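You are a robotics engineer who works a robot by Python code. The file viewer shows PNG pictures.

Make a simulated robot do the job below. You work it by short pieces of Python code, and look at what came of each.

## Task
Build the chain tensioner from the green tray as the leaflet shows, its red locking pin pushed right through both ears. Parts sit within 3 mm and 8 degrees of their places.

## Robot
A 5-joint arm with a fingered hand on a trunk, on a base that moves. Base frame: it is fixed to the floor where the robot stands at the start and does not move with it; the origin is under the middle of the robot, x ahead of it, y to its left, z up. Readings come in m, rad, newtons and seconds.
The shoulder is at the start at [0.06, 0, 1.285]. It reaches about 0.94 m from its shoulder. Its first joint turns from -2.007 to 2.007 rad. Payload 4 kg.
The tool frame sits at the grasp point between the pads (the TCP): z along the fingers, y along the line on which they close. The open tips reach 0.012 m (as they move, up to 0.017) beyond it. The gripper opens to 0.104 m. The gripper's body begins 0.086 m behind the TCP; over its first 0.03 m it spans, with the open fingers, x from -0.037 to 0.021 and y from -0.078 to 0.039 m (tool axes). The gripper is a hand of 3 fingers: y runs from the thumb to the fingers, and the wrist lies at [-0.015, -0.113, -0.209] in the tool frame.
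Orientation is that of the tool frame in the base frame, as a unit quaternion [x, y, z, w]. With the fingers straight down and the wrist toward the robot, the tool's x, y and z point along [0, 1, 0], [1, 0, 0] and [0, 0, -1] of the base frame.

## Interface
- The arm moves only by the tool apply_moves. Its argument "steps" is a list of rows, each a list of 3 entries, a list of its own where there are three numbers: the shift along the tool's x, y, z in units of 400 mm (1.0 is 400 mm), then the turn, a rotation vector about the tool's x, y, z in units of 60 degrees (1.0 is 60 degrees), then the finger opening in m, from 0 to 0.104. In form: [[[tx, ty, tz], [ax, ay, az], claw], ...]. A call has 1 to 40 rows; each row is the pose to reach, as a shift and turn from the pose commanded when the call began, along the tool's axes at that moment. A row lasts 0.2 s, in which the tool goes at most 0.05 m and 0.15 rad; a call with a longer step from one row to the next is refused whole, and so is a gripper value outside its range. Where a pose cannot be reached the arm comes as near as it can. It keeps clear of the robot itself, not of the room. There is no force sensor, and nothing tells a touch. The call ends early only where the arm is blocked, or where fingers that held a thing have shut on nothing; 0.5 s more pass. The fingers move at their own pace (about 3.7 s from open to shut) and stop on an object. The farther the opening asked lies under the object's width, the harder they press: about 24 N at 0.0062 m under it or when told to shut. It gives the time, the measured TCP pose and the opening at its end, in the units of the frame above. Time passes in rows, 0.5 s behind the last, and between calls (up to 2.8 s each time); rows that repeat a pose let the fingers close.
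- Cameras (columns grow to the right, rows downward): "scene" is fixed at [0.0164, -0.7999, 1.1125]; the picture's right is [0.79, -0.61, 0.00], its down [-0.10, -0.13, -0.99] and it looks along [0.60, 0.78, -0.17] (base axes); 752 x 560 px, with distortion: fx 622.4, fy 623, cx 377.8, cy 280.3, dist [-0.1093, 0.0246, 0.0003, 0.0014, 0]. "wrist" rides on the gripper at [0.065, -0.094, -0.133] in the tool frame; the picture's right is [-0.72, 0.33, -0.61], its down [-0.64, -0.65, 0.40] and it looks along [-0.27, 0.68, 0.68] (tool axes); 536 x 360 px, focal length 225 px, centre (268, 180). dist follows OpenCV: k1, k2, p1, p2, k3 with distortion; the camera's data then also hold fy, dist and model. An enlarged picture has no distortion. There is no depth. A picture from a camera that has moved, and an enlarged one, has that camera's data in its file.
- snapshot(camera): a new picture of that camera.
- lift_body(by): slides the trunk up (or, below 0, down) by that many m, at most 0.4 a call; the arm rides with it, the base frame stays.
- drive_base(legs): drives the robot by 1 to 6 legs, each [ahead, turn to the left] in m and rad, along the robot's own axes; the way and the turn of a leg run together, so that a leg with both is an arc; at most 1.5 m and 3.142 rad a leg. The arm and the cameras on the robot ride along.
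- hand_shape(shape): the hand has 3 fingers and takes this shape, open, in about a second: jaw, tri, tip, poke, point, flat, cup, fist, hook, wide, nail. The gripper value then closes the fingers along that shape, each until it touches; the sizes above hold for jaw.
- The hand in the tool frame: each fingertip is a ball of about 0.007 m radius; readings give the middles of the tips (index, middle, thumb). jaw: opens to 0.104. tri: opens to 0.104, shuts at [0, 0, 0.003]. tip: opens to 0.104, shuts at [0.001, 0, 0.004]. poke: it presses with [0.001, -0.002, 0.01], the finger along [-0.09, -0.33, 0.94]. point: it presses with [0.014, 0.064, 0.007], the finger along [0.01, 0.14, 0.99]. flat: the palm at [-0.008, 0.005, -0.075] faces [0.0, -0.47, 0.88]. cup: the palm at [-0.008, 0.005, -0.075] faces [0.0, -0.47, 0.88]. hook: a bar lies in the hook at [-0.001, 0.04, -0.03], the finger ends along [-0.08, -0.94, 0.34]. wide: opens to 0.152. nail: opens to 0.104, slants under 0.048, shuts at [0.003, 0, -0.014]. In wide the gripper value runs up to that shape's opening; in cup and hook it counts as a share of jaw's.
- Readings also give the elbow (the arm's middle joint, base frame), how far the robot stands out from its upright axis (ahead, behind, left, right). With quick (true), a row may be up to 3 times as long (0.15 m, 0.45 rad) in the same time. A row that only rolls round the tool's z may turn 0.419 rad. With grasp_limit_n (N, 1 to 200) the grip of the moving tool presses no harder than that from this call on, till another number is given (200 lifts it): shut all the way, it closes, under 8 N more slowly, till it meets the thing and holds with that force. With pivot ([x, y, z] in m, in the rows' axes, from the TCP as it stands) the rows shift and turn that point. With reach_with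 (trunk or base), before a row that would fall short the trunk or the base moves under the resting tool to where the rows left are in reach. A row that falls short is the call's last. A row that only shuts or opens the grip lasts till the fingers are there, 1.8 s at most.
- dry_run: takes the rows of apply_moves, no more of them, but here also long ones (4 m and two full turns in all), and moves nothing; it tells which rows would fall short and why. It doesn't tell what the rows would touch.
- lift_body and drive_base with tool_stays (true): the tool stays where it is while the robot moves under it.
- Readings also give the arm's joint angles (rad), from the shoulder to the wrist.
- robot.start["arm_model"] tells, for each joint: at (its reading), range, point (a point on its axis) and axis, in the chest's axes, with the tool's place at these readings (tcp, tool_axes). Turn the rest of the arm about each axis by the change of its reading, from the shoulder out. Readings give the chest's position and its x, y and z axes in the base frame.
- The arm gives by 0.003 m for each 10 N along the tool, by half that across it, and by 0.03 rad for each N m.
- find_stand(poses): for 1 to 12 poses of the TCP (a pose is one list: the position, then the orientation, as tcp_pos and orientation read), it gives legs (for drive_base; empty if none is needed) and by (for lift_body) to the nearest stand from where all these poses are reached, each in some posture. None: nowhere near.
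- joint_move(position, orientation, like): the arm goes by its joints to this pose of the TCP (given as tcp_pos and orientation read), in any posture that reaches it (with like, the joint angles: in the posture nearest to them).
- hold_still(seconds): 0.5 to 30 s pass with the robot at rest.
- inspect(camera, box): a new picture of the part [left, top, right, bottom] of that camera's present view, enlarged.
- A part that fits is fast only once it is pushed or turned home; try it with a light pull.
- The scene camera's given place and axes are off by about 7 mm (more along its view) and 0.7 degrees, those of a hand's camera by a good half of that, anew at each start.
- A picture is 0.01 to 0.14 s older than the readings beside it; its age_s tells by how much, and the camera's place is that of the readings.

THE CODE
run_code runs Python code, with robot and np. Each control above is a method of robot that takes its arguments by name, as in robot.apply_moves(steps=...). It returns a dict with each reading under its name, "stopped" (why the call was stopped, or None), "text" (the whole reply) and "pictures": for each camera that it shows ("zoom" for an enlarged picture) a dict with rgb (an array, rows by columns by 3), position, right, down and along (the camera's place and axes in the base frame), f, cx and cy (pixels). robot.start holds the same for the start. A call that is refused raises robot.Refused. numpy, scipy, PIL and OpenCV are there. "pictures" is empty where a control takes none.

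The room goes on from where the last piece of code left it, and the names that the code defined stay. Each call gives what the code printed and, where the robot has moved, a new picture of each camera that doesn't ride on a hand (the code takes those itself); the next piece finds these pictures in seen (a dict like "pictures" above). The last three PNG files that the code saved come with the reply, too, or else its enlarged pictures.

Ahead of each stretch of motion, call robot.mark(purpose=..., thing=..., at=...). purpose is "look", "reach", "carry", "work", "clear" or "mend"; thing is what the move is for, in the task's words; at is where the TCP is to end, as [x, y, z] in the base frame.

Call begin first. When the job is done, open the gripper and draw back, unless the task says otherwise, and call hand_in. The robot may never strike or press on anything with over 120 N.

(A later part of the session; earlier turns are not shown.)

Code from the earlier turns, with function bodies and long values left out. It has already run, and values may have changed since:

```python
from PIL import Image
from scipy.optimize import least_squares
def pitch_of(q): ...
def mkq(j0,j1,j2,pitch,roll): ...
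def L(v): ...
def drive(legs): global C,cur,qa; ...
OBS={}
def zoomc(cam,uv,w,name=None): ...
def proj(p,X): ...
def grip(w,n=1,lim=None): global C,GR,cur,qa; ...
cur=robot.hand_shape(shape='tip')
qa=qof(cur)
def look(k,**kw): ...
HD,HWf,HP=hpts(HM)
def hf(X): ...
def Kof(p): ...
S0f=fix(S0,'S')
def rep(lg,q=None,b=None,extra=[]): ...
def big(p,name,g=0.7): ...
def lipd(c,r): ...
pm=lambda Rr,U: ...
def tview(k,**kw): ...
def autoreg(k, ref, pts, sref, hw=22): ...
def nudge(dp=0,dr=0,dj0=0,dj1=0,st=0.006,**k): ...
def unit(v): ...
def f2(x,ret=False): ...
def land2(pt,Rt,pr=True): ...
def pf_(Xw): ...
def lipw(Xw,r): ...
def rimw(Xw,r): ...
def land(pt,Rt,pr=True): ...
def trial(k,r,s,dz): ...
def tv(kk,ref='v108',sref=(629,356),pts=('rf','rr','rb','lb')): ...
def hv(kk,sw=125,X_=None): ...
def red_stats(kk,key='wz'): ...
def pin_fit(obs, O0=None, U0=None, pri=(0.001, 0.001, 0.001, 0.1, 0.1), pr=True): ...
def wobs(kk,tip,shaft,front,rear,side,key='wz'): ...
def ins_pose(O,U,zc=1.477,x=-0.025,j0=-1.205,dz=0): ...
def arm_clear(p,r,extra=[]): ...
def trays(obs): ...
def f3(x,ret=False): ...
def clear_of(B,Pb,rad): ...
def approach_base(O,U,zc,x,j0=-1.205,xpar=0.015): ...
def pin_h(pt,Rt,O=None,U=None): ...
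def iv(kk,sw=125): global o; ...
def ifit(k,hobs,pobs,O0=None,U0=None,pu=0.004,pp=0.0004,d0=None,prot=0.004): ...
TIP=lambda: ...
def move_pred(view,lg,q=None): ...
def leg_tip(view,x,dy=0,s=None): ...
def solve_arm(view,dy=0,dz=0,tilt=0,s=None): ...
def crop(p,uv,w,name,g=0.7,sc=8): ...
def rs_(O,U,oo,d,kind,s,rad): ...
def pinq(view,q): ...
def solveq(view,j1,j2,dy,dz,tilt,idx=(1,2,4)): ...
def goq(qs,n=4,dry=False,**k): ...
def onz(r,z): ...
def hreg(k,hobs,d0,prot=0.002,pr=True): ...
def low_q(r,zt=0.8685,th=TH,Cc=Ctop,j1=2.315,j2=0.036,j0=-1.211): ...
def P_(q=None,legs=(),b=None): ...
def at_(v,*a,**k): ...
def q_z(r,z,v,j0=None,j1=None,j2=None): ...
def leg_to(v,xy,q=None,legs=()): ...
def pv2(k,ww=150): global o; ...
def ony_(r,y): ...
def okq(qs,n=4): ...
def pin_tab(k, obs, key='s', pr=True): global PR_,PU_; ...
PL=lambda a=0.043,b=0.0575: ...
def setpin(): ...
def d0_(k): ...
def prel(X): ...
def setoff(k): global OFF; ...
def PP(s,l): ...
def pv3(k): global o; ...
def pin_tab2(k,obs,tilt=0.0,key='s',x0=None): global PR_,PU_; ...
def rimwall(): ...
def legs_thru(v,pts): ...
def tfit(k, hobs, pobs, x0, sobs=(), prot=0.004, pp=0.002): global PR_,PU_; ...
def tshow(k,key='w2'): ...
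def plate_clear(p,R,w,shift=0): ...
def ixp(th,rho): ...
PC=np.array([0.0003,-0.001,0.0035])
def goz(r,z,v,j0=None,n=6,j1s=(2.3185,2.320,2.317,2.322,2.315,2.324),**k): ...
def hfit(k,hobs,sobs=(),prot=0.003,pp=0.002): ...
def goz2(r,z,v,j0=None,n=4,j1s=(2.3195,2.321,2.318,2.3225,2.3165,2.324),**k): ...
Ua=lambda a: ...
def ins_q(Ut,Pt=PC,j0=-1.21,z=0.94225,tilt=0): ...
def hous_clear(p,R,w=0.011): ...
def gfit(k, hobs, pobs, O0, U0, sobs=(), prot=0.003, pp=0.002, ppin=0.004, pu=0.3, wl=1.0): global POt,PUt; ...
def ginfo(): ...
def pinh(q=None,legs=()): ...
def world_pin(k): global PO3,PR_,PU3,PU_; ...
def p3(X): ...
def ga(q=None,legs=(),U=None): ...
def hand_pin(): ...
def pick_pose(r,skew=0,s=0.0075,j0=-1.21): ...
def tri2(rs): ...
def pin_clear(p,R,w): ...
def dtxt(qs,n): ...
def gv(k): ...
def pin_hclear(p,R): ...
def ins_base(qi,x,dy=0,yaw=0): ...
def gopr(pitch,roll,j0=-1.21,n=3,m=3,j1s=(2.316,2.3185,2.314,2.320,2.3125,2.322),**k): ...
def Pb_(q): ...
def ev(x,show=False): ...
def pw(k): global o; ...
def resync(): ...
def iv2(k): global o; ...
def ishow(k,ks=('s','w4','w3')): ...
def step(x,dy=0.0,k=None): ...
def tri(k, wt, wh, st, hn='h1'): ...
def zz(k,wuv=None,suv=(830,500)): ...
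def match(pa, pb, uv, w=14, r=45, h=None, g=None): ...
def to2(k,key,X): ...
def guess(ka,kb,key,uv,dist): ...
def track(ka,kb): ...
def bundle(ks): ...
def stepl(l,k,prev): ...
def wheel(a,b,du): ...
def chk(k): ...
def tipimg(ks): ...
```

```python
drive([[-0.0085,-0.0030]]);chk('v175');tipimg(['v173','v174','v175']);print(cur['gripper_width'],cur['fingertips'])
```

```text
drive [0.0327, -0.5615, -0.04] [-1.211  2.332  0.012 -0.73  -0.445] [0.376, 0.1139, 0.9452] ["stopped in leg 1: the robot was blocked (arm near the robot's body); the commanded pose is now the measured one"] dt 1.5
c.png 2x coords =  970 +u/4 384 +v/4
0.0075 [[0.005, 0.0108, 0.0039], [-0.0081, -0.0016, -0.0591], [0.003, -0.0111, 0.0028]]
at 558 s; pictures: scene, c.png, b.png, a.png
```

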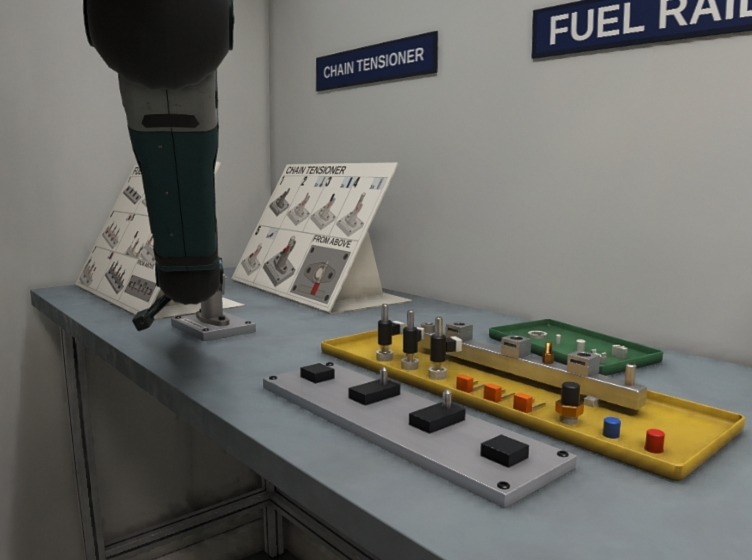

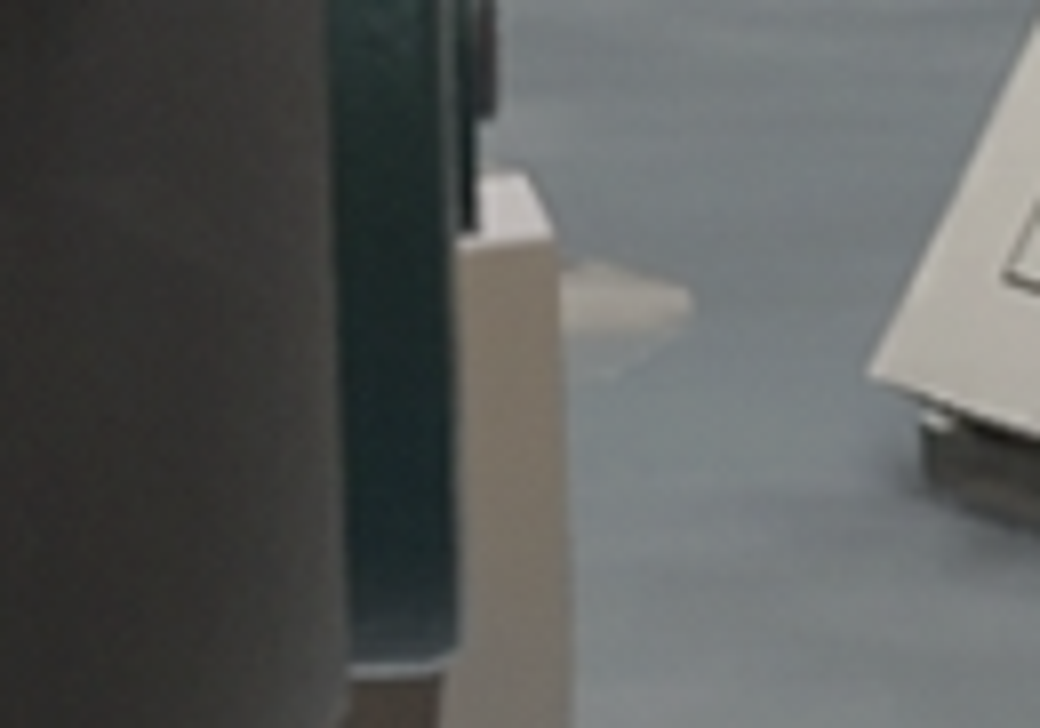

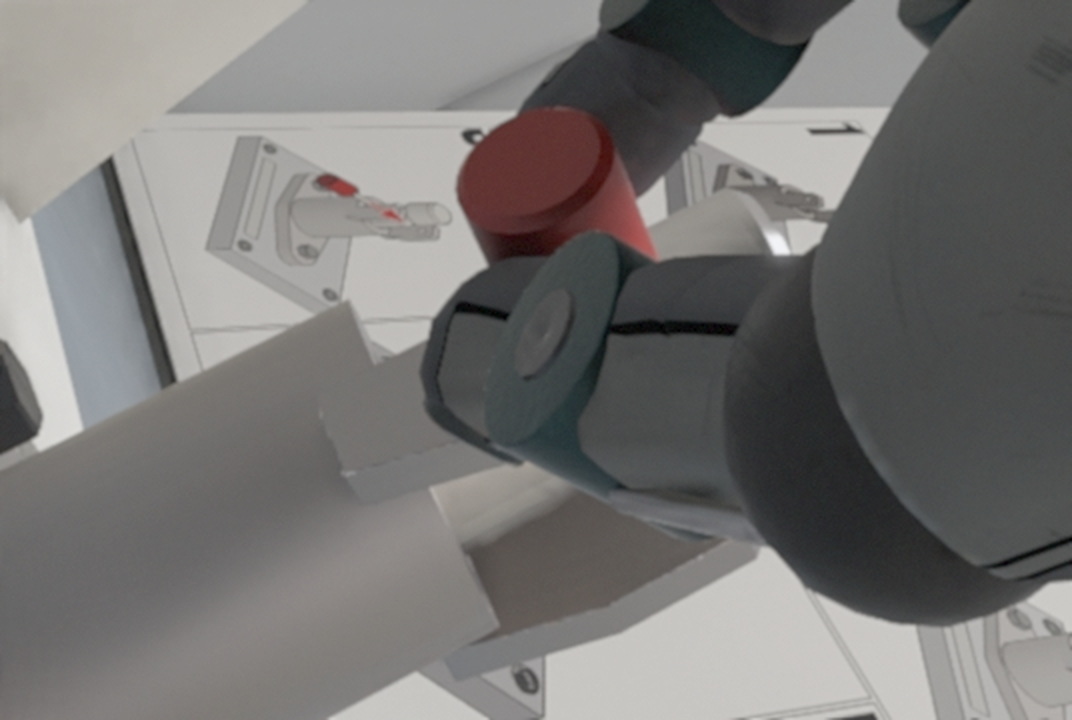

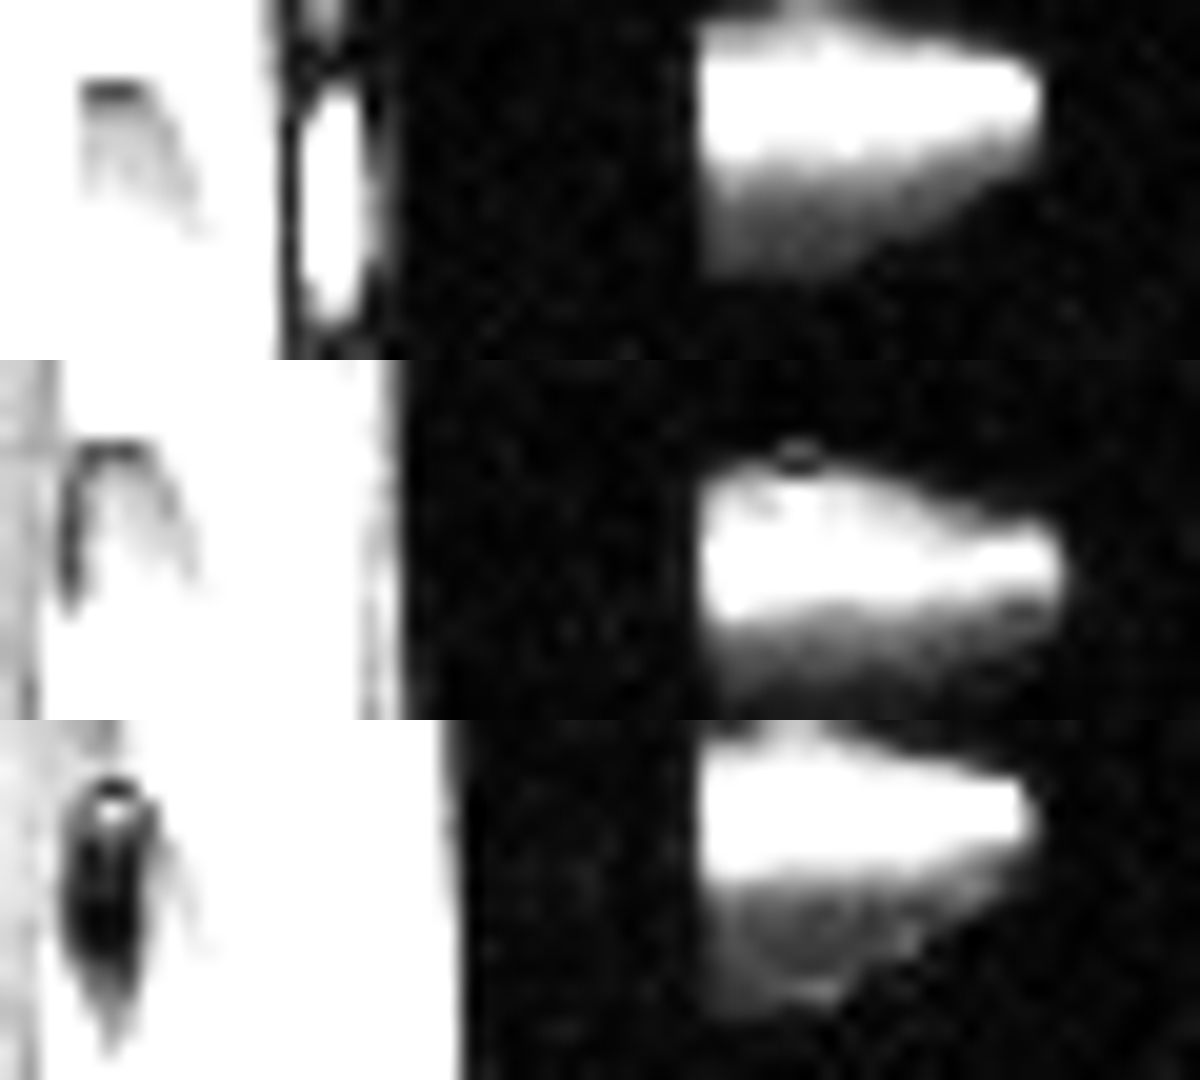

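```python
X0_=hf(at_(PC));print(X0_)
cands=[]
for j1,j2 in ((2.3185,0.036),(2.321,0.03),(2.323,0.028),(2.32,0.025),(2.323,0.02),(2.316,0.036)):
    mk=lambda x:mkq(x[0],j1,j2,x[1],qa[4])
    s=least_squares(lambda x:(hf(at_(PC,mk(x)))-X0_-[-0.003,0,-0.0008])[[0,2]],[qa[0],pitch_of(qa)]);q=mk(s.x);cands.append(q)
    print(q.round(4),((hf(at_(PC,q))-X0_)*1e3).round(1),dtxt([q],2)[:60],'|',dtxt([q],4)[:60])
```

```text
[-0.0279 -0.0098  0.9408]
[-1.2162  2.3185  0.036  -0.7368 -0.445 ] [-3.   2.6 -0.8] every row is in reach | every row is in reach
[-1.2163  2.321   0.03   -0.7316 -0.445 ] [-3.   2.7 -0.8] every row is in reach | every row is in reach
[-1.216   2.323   0.028  -0.7334 -0.445 ] [-3.   2.2 -0.8] every row is in reach | every row is in reach
[-1.217   2.32    0.025  -0.7175 -0.445 ] [-3.   4.  -0.8] every row is in reach | every row is in reach
[-1.2168  2.323   0.02   -0.7159 -0.445 ] [-3.   3.6 -0.8] every row is in reach | every row is in reach
[-1.2169  2.316   0.036  -0.729  -0.445 ] [-3.   3.6 -0.8] every row is in reach | every row is in reach
at 558 s; pictures: scene
```

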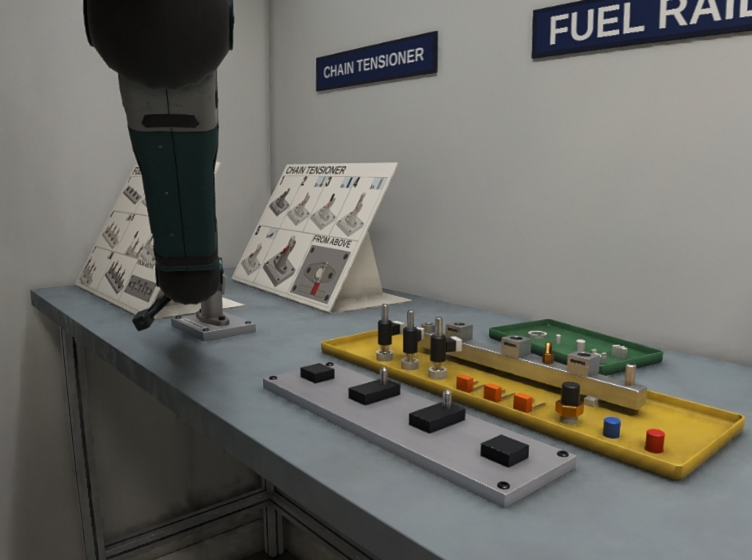

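```python
goq([cands[1]],4,grasp_limit_n=4)
chk('v176');tipimg(['v174','v175','v176']);print(cur['gripper_width'],cur['fingertips'],((hf(at_(PC))-X0_)*1e3).round(1))
```

```text
every row is in reach
[-1.215  2.321  0.03  -0.73  -0.445] pitch 2.9 [0.3741, 0.1148, 0.9443] 0.0098 []
dq err [0.0013 0.     0.     0.0016 0.    ] None
c.png 2x coords =  970 +u/4 384 +v/4
0.0098 [[0.0015, 0.0122, 0.0035], [-0.0085, -0.0016, -0.0577], [0.0014, -0.013, 0.0028]] [-2.3  2.2 -1.2]
at 559 s; pictures: scene, c.png, b.png, a.png
```

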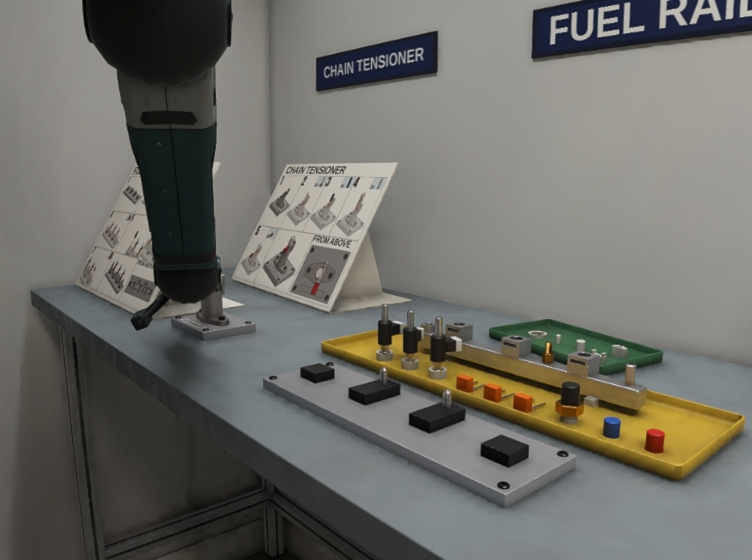

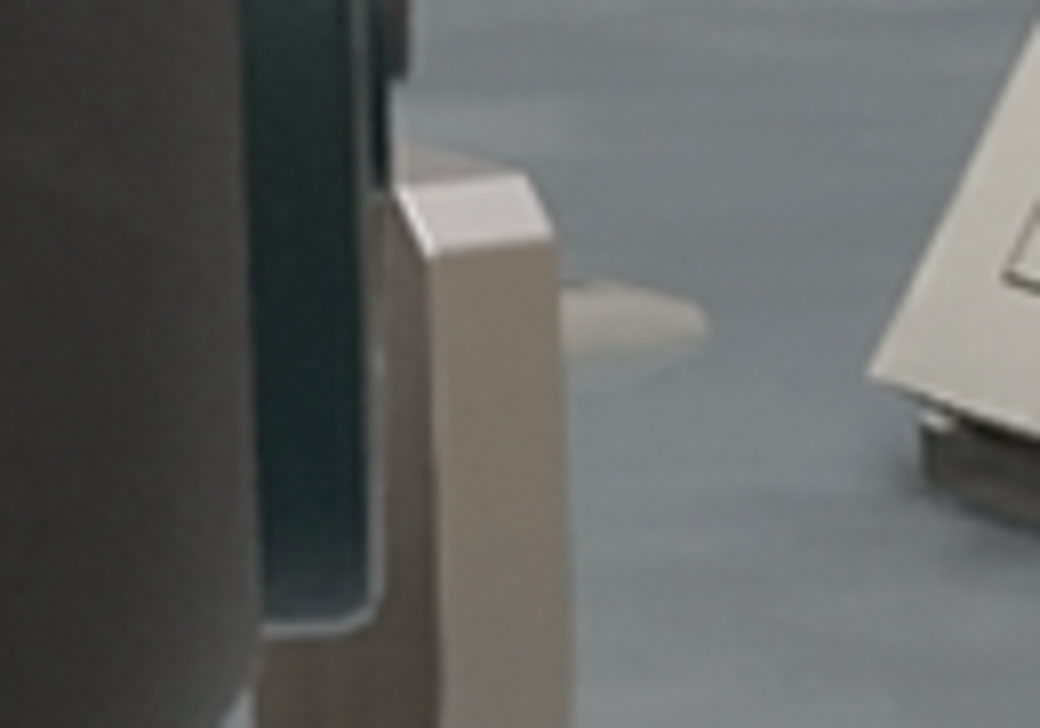

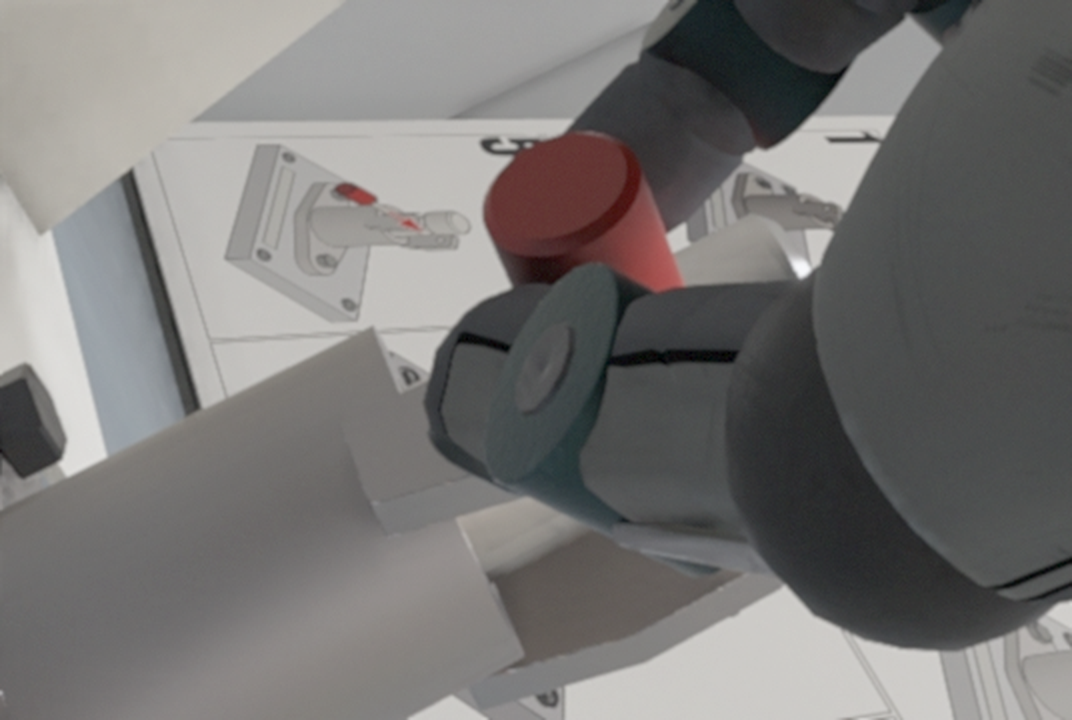

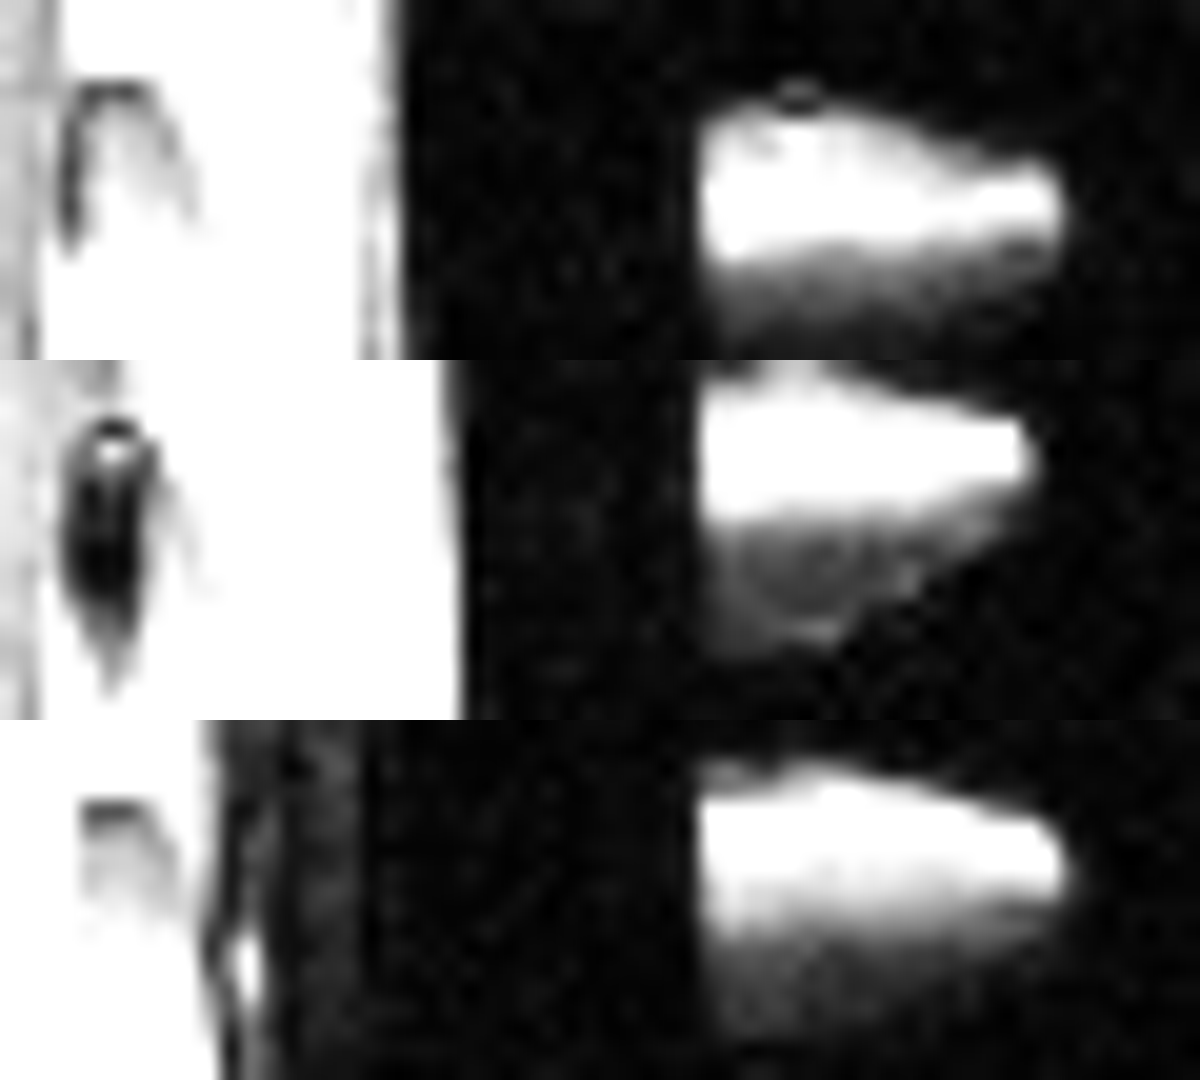

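```python
robot.mark(purpose='work',thing='red locking pin',at=L(np.array(cur['tcp_pos'])-[0.004,0,0]))
drive([[-0.0052,-0.0017]]);chk('v177');tipimg(['v175','v176','v177']);print(cur['gripper_width'],cur['fingertips'])
```

```text
drive [0.0236, -0.5571, -0.04] [-1.216  2.321  0.03  -0.73  -0.445] [0.3704, 0.1157, 0.9428] [] dt 0.8
c.png 2x coords =  970 +u/4 384 +v/4
0.0101 [[0.0015, 0.0122, 0.0035], [-0.0078, -0.0033, -0.0562], [0.0022, -0.013, 0.0032]]
at 560 s; pictures: scene, c.png, b.png, a.png
```

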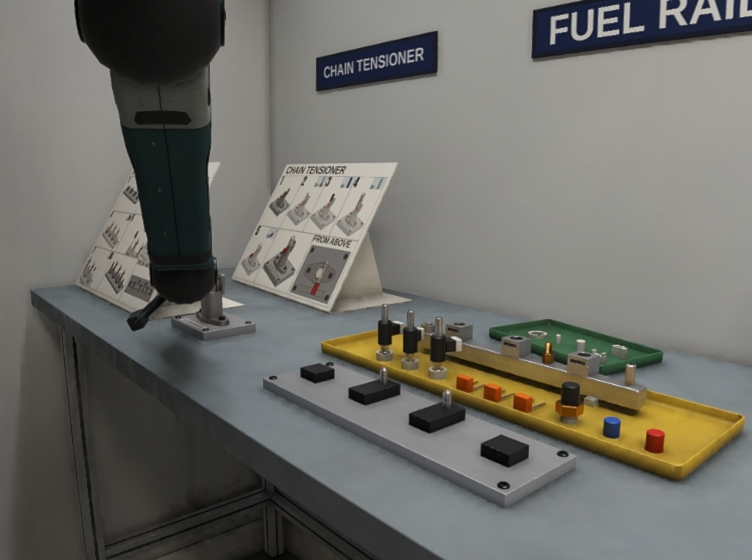

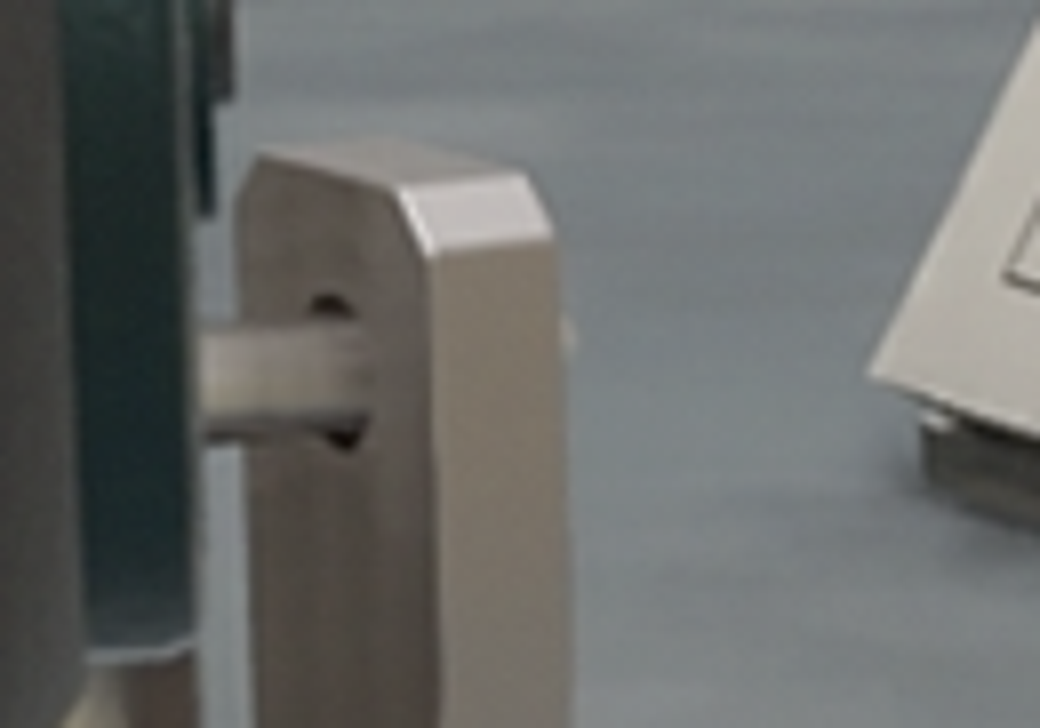

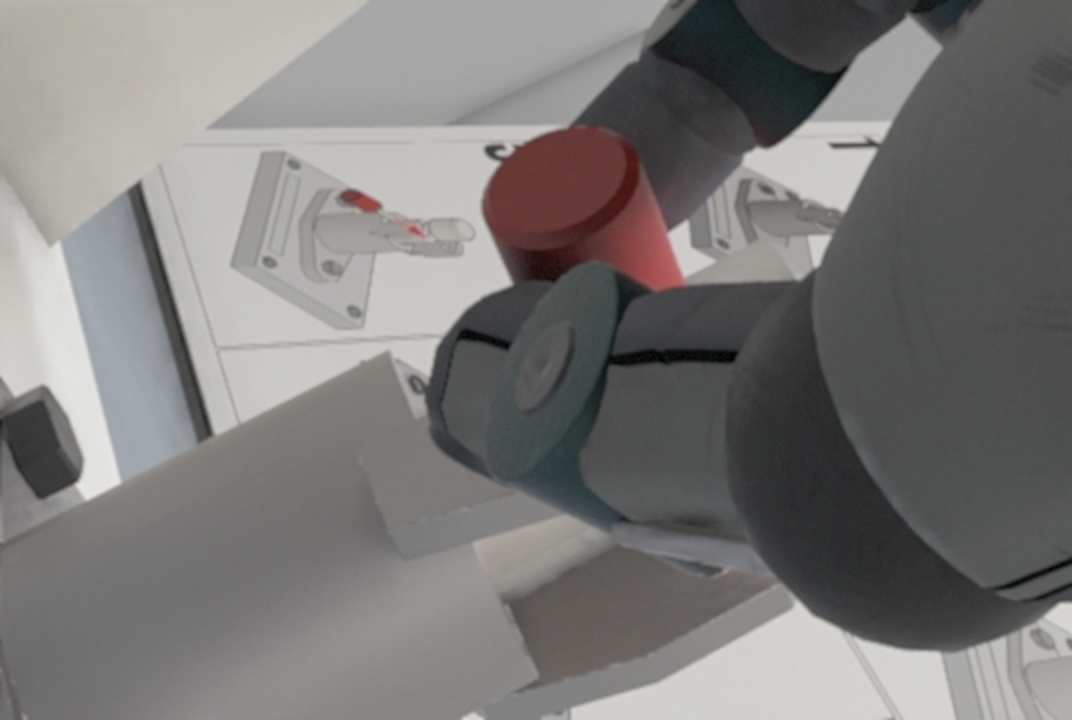

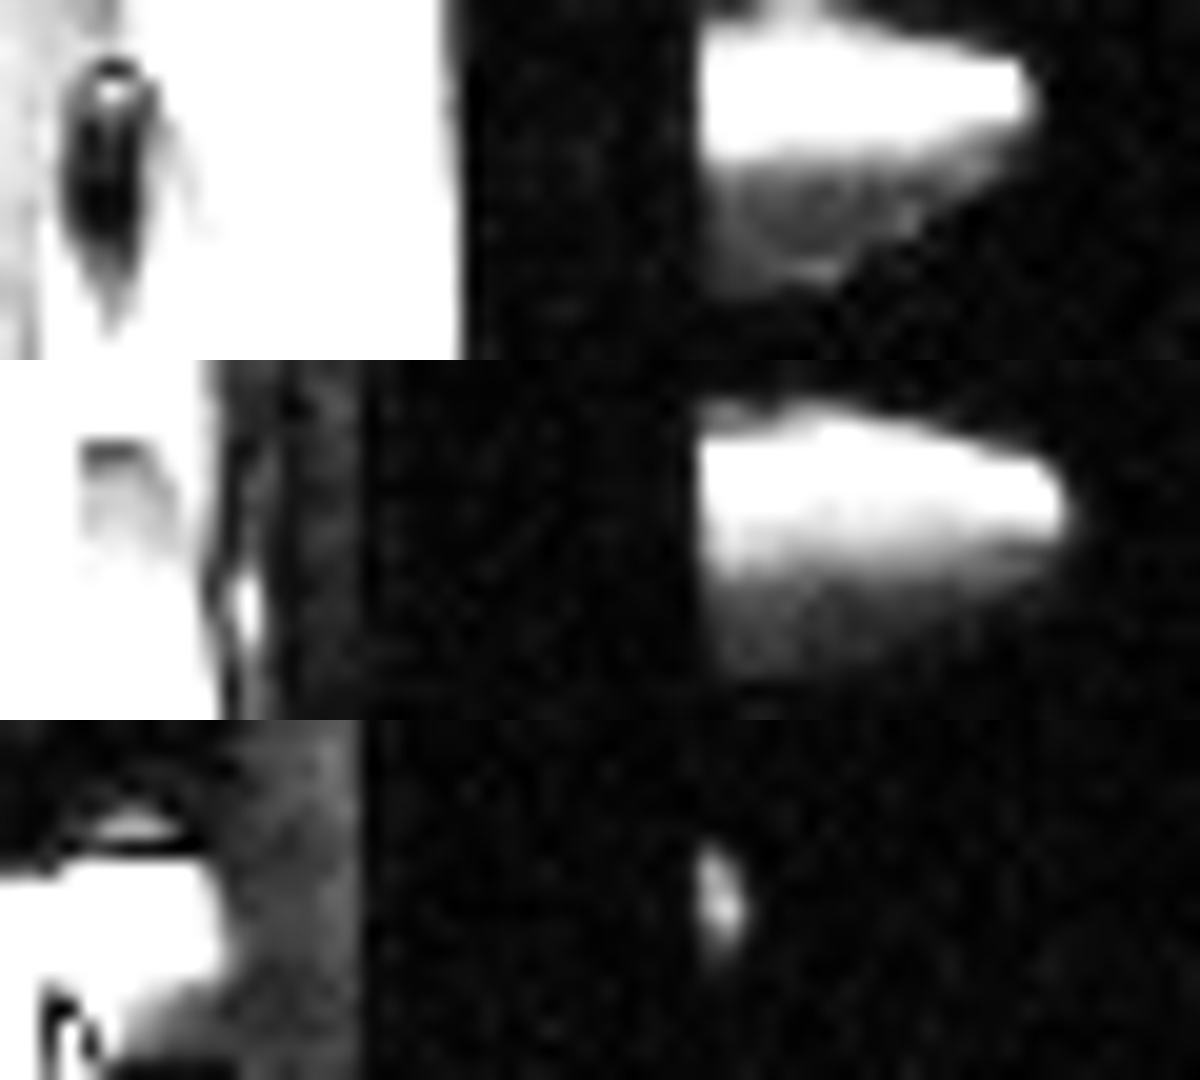

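```python
robot.mark(purpose='work',thing='red locking pin',at=L(np.array(cur['tcp_pos'])+[0.006,0,0]))
drive([[0.0068,0.0005]]);chk('v178');tipimg(['v176','v177','v178']);print(cur['gripper_width'],cur['fingertips'])
```

```text
drive [0.0326, -0.5608, -0.044] [-1.215  2.325  0.023 -0.728 -0.443] [0.3734, 0.1144, 0.9429] ["stopped in leg 1: the robot was blocked (the scanner: something stands in an arm's way); the commanded pose is now the measured one"] dt 2.5
c.png 2x coords =  970 +u/4 384 +v/4
0.0081 [[0.0015, 0.0122, 0.0035], [-0.0077, -0.0031, -0.0554], [0.0014, -0.0123, 0.0031]]
at 563 s; pictures: scene, c.png, b.png, a.png
```

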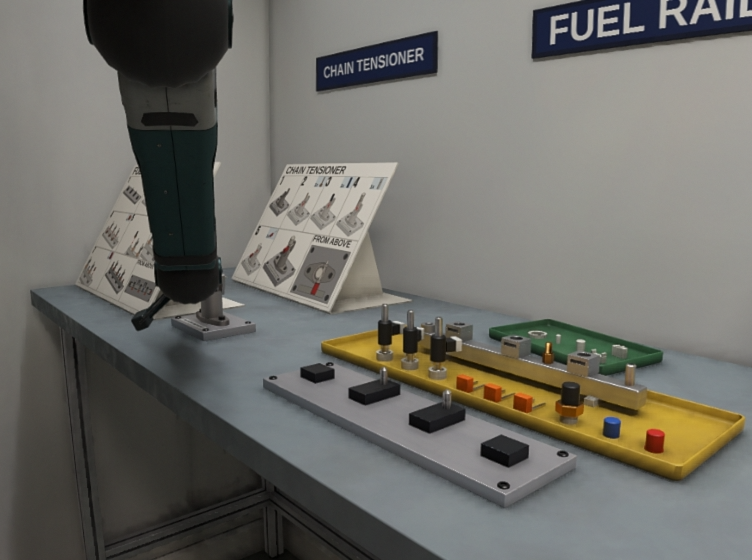

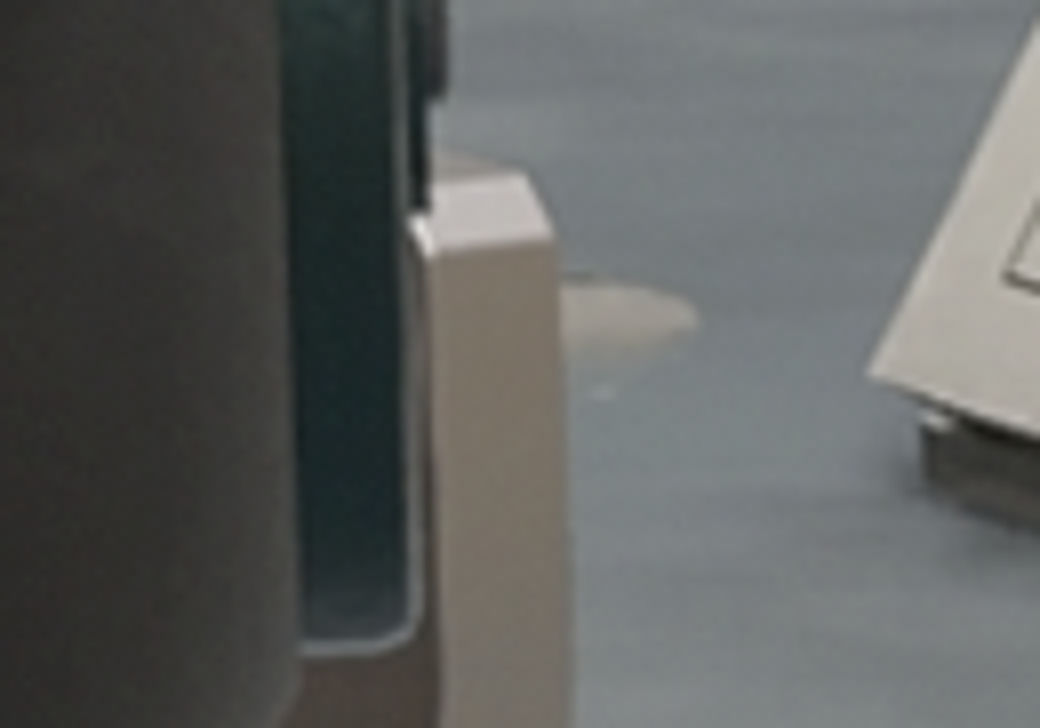

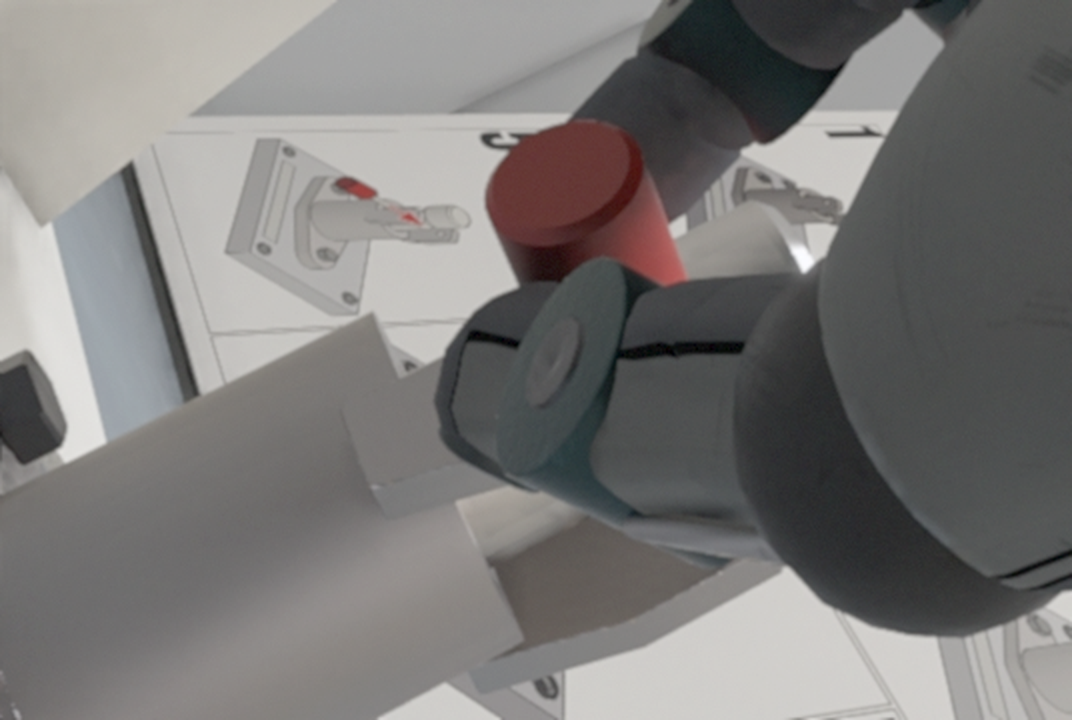

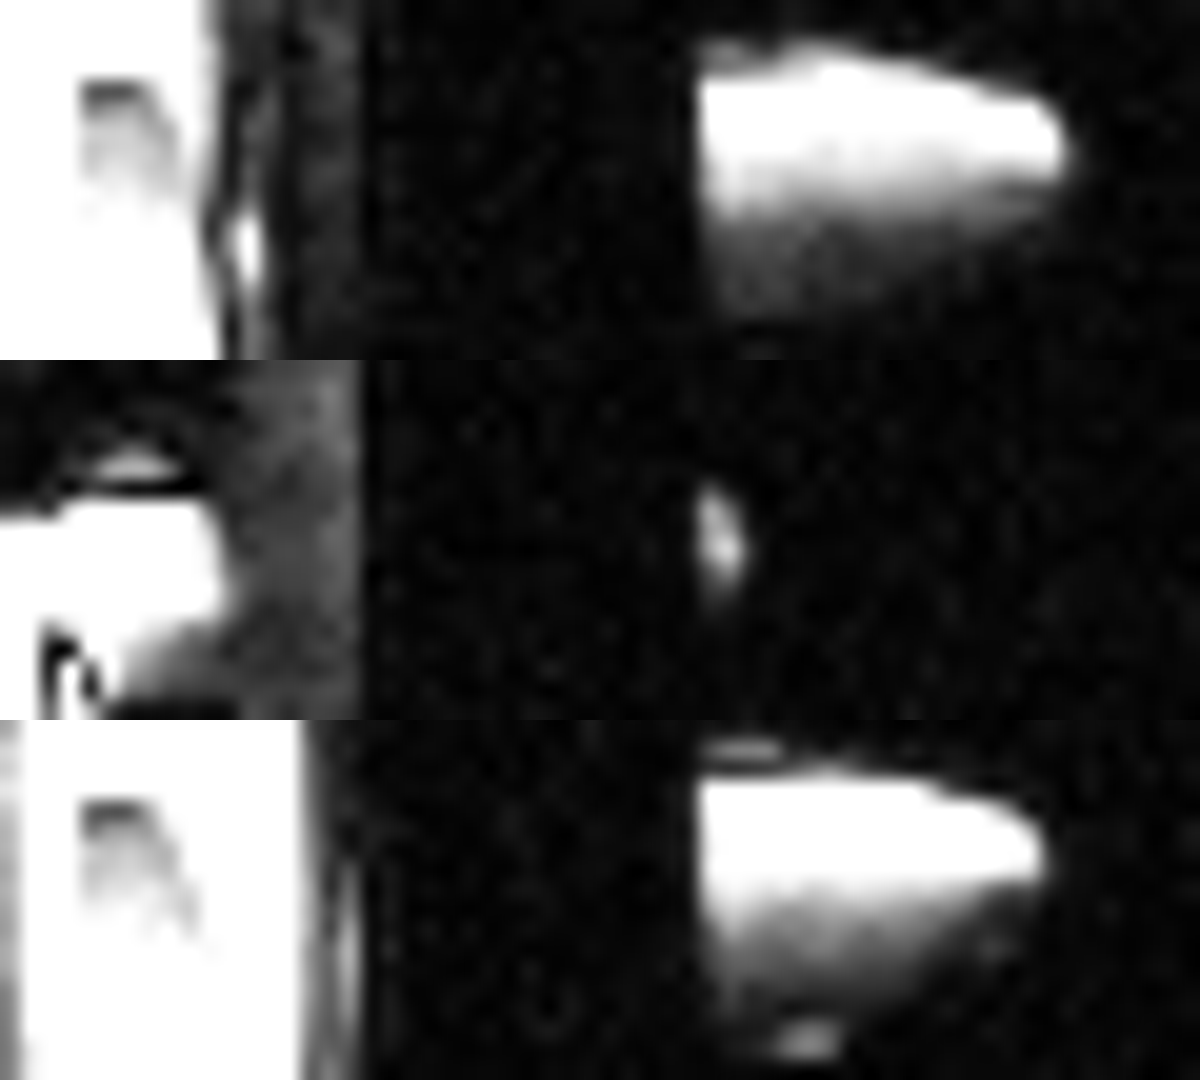

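```python
print(hous_clear(*P_(),0.034))
robot.mark(purpose='clear',thing='red locking pin',at=L(np.array(cur['tcp_pos'])-[0.15,0.01,0]))
grip(0.036,1)
chk('v179');tipimg(['v176','v178','v179'])
```

```text
[11.9, 26.0, 6.3]
grip 0.0335 [[-0.0005, 0.0249, 0.0042], [-0.0085, -0.0038, -0.0466], [0.0002, -0.0257, 0.0035]] [-1.215  2.327  0.023 -0.728 -0.445] [0.3759, 0.1143, 0.9419] [] 564.7
c.png 2x coords =  970 +u/4 384 +v/4
at 565 s; pictures: scene, c.png, b.png, a.png
```

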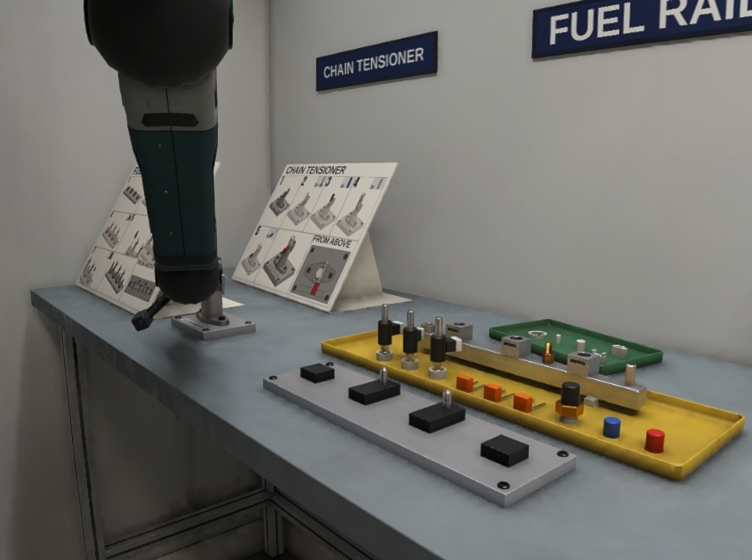

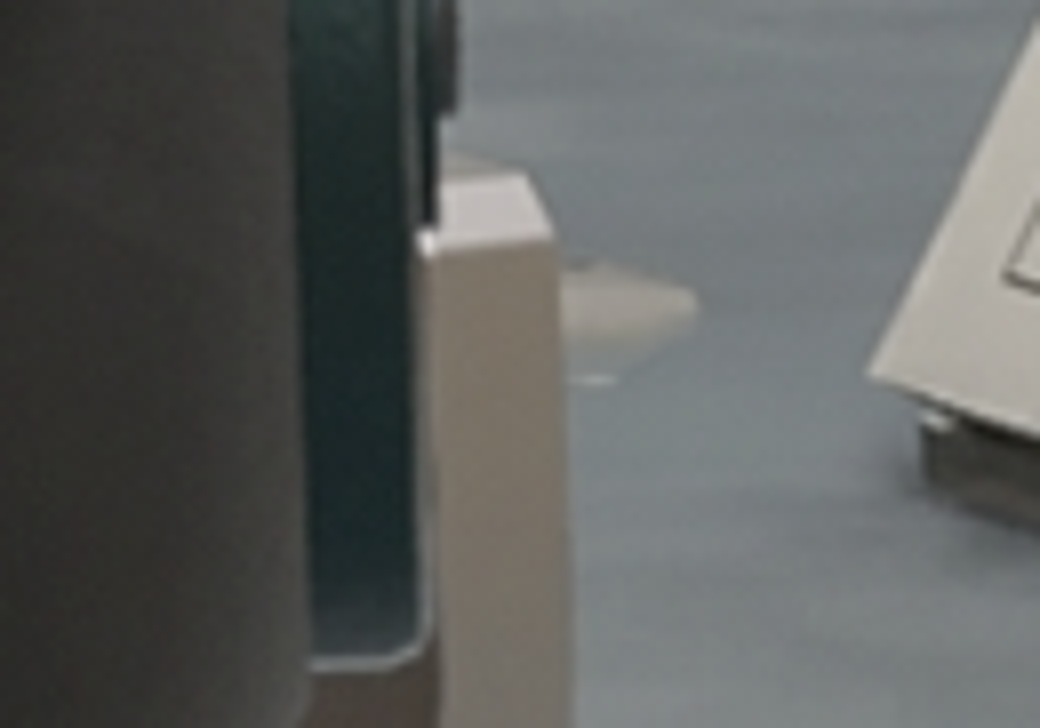

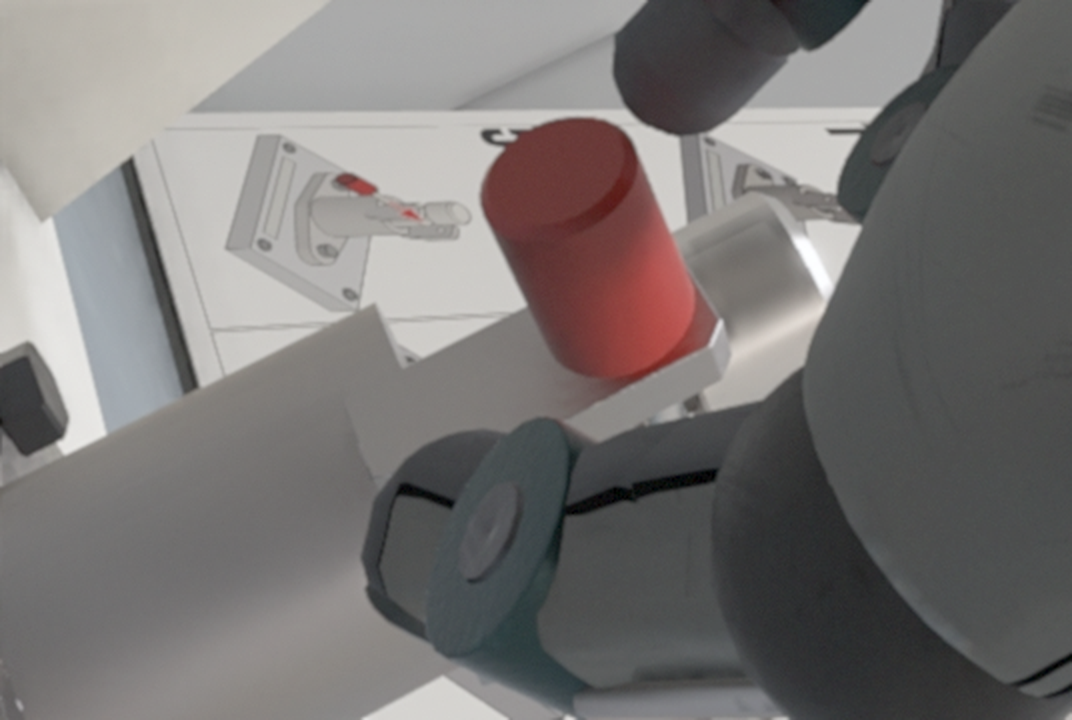

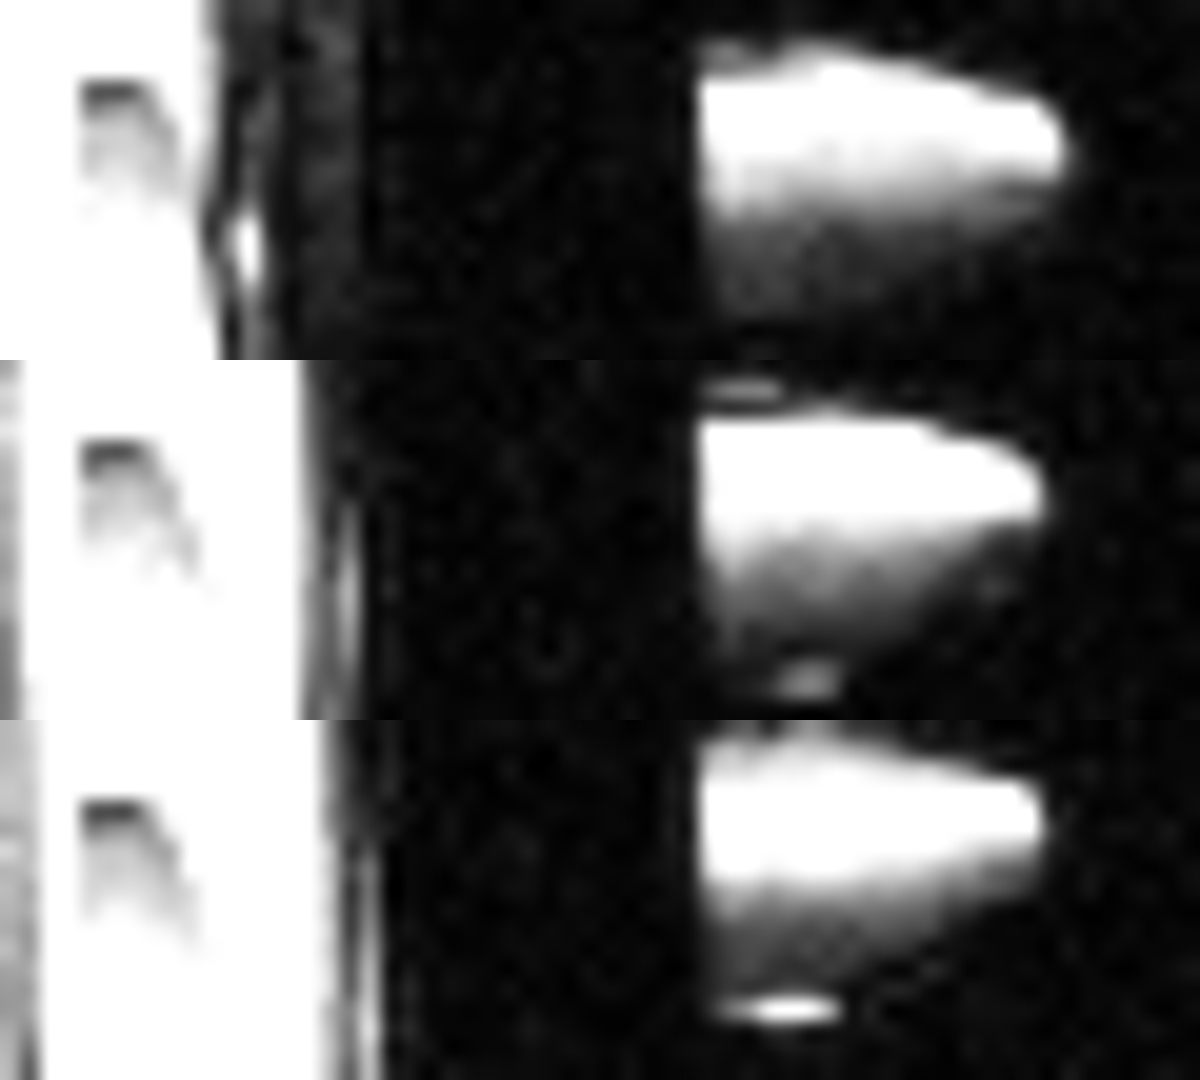

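```python
l=[-0.18,-0.045];rep([l]);drive([l])
print(cur['stopped'])
o=look('v180',wuv=(255,300),ww=120,suv=proj(S0f,HWf(-0.03,-0.0093,0.935)),sw=125)
o['s2']=zoomc('scene',proj(S0f,HWf(-0.005,-0.0093,0.935)),70);big(o['s2'],'c.png',0.7)
wp=robot.snapshot(camera='wrist')['pictures']['wrist'];o['w2']=zoomc('wrist',proj(wp,HWf(-0.005,-0.0093,0.92)),130);big(o['w2'],'b.png',0.7)
tipimg(['v178','v179','v180'])
```

```text
[[-0.18, -0.045]] {'leafFR': 0.113, 'leafCT': 0.241, 'inj': 0.207, 'rail': 0.275, 'housing': 0.008, 'wall': 0.36, 'cam': 0.36, 'right': 0.36, 'lwall': 0.36, 'leafCP': 0.36, 'edge': 0.279, 'basewall': 0.843, 'leg': 0.035} base box [-0.15 -0.56 -0.09] [ 0.03 -0.55 -0.04]
drive [-0.1496, -0.5478, -0.084] [-1.215  2.32   0.031 -0.731 -0.445] [0.2287, 0.109, 0.9432] [] dt 1.6
None
at 566 s; pictures: scene, c.png, b.png, a.png
```

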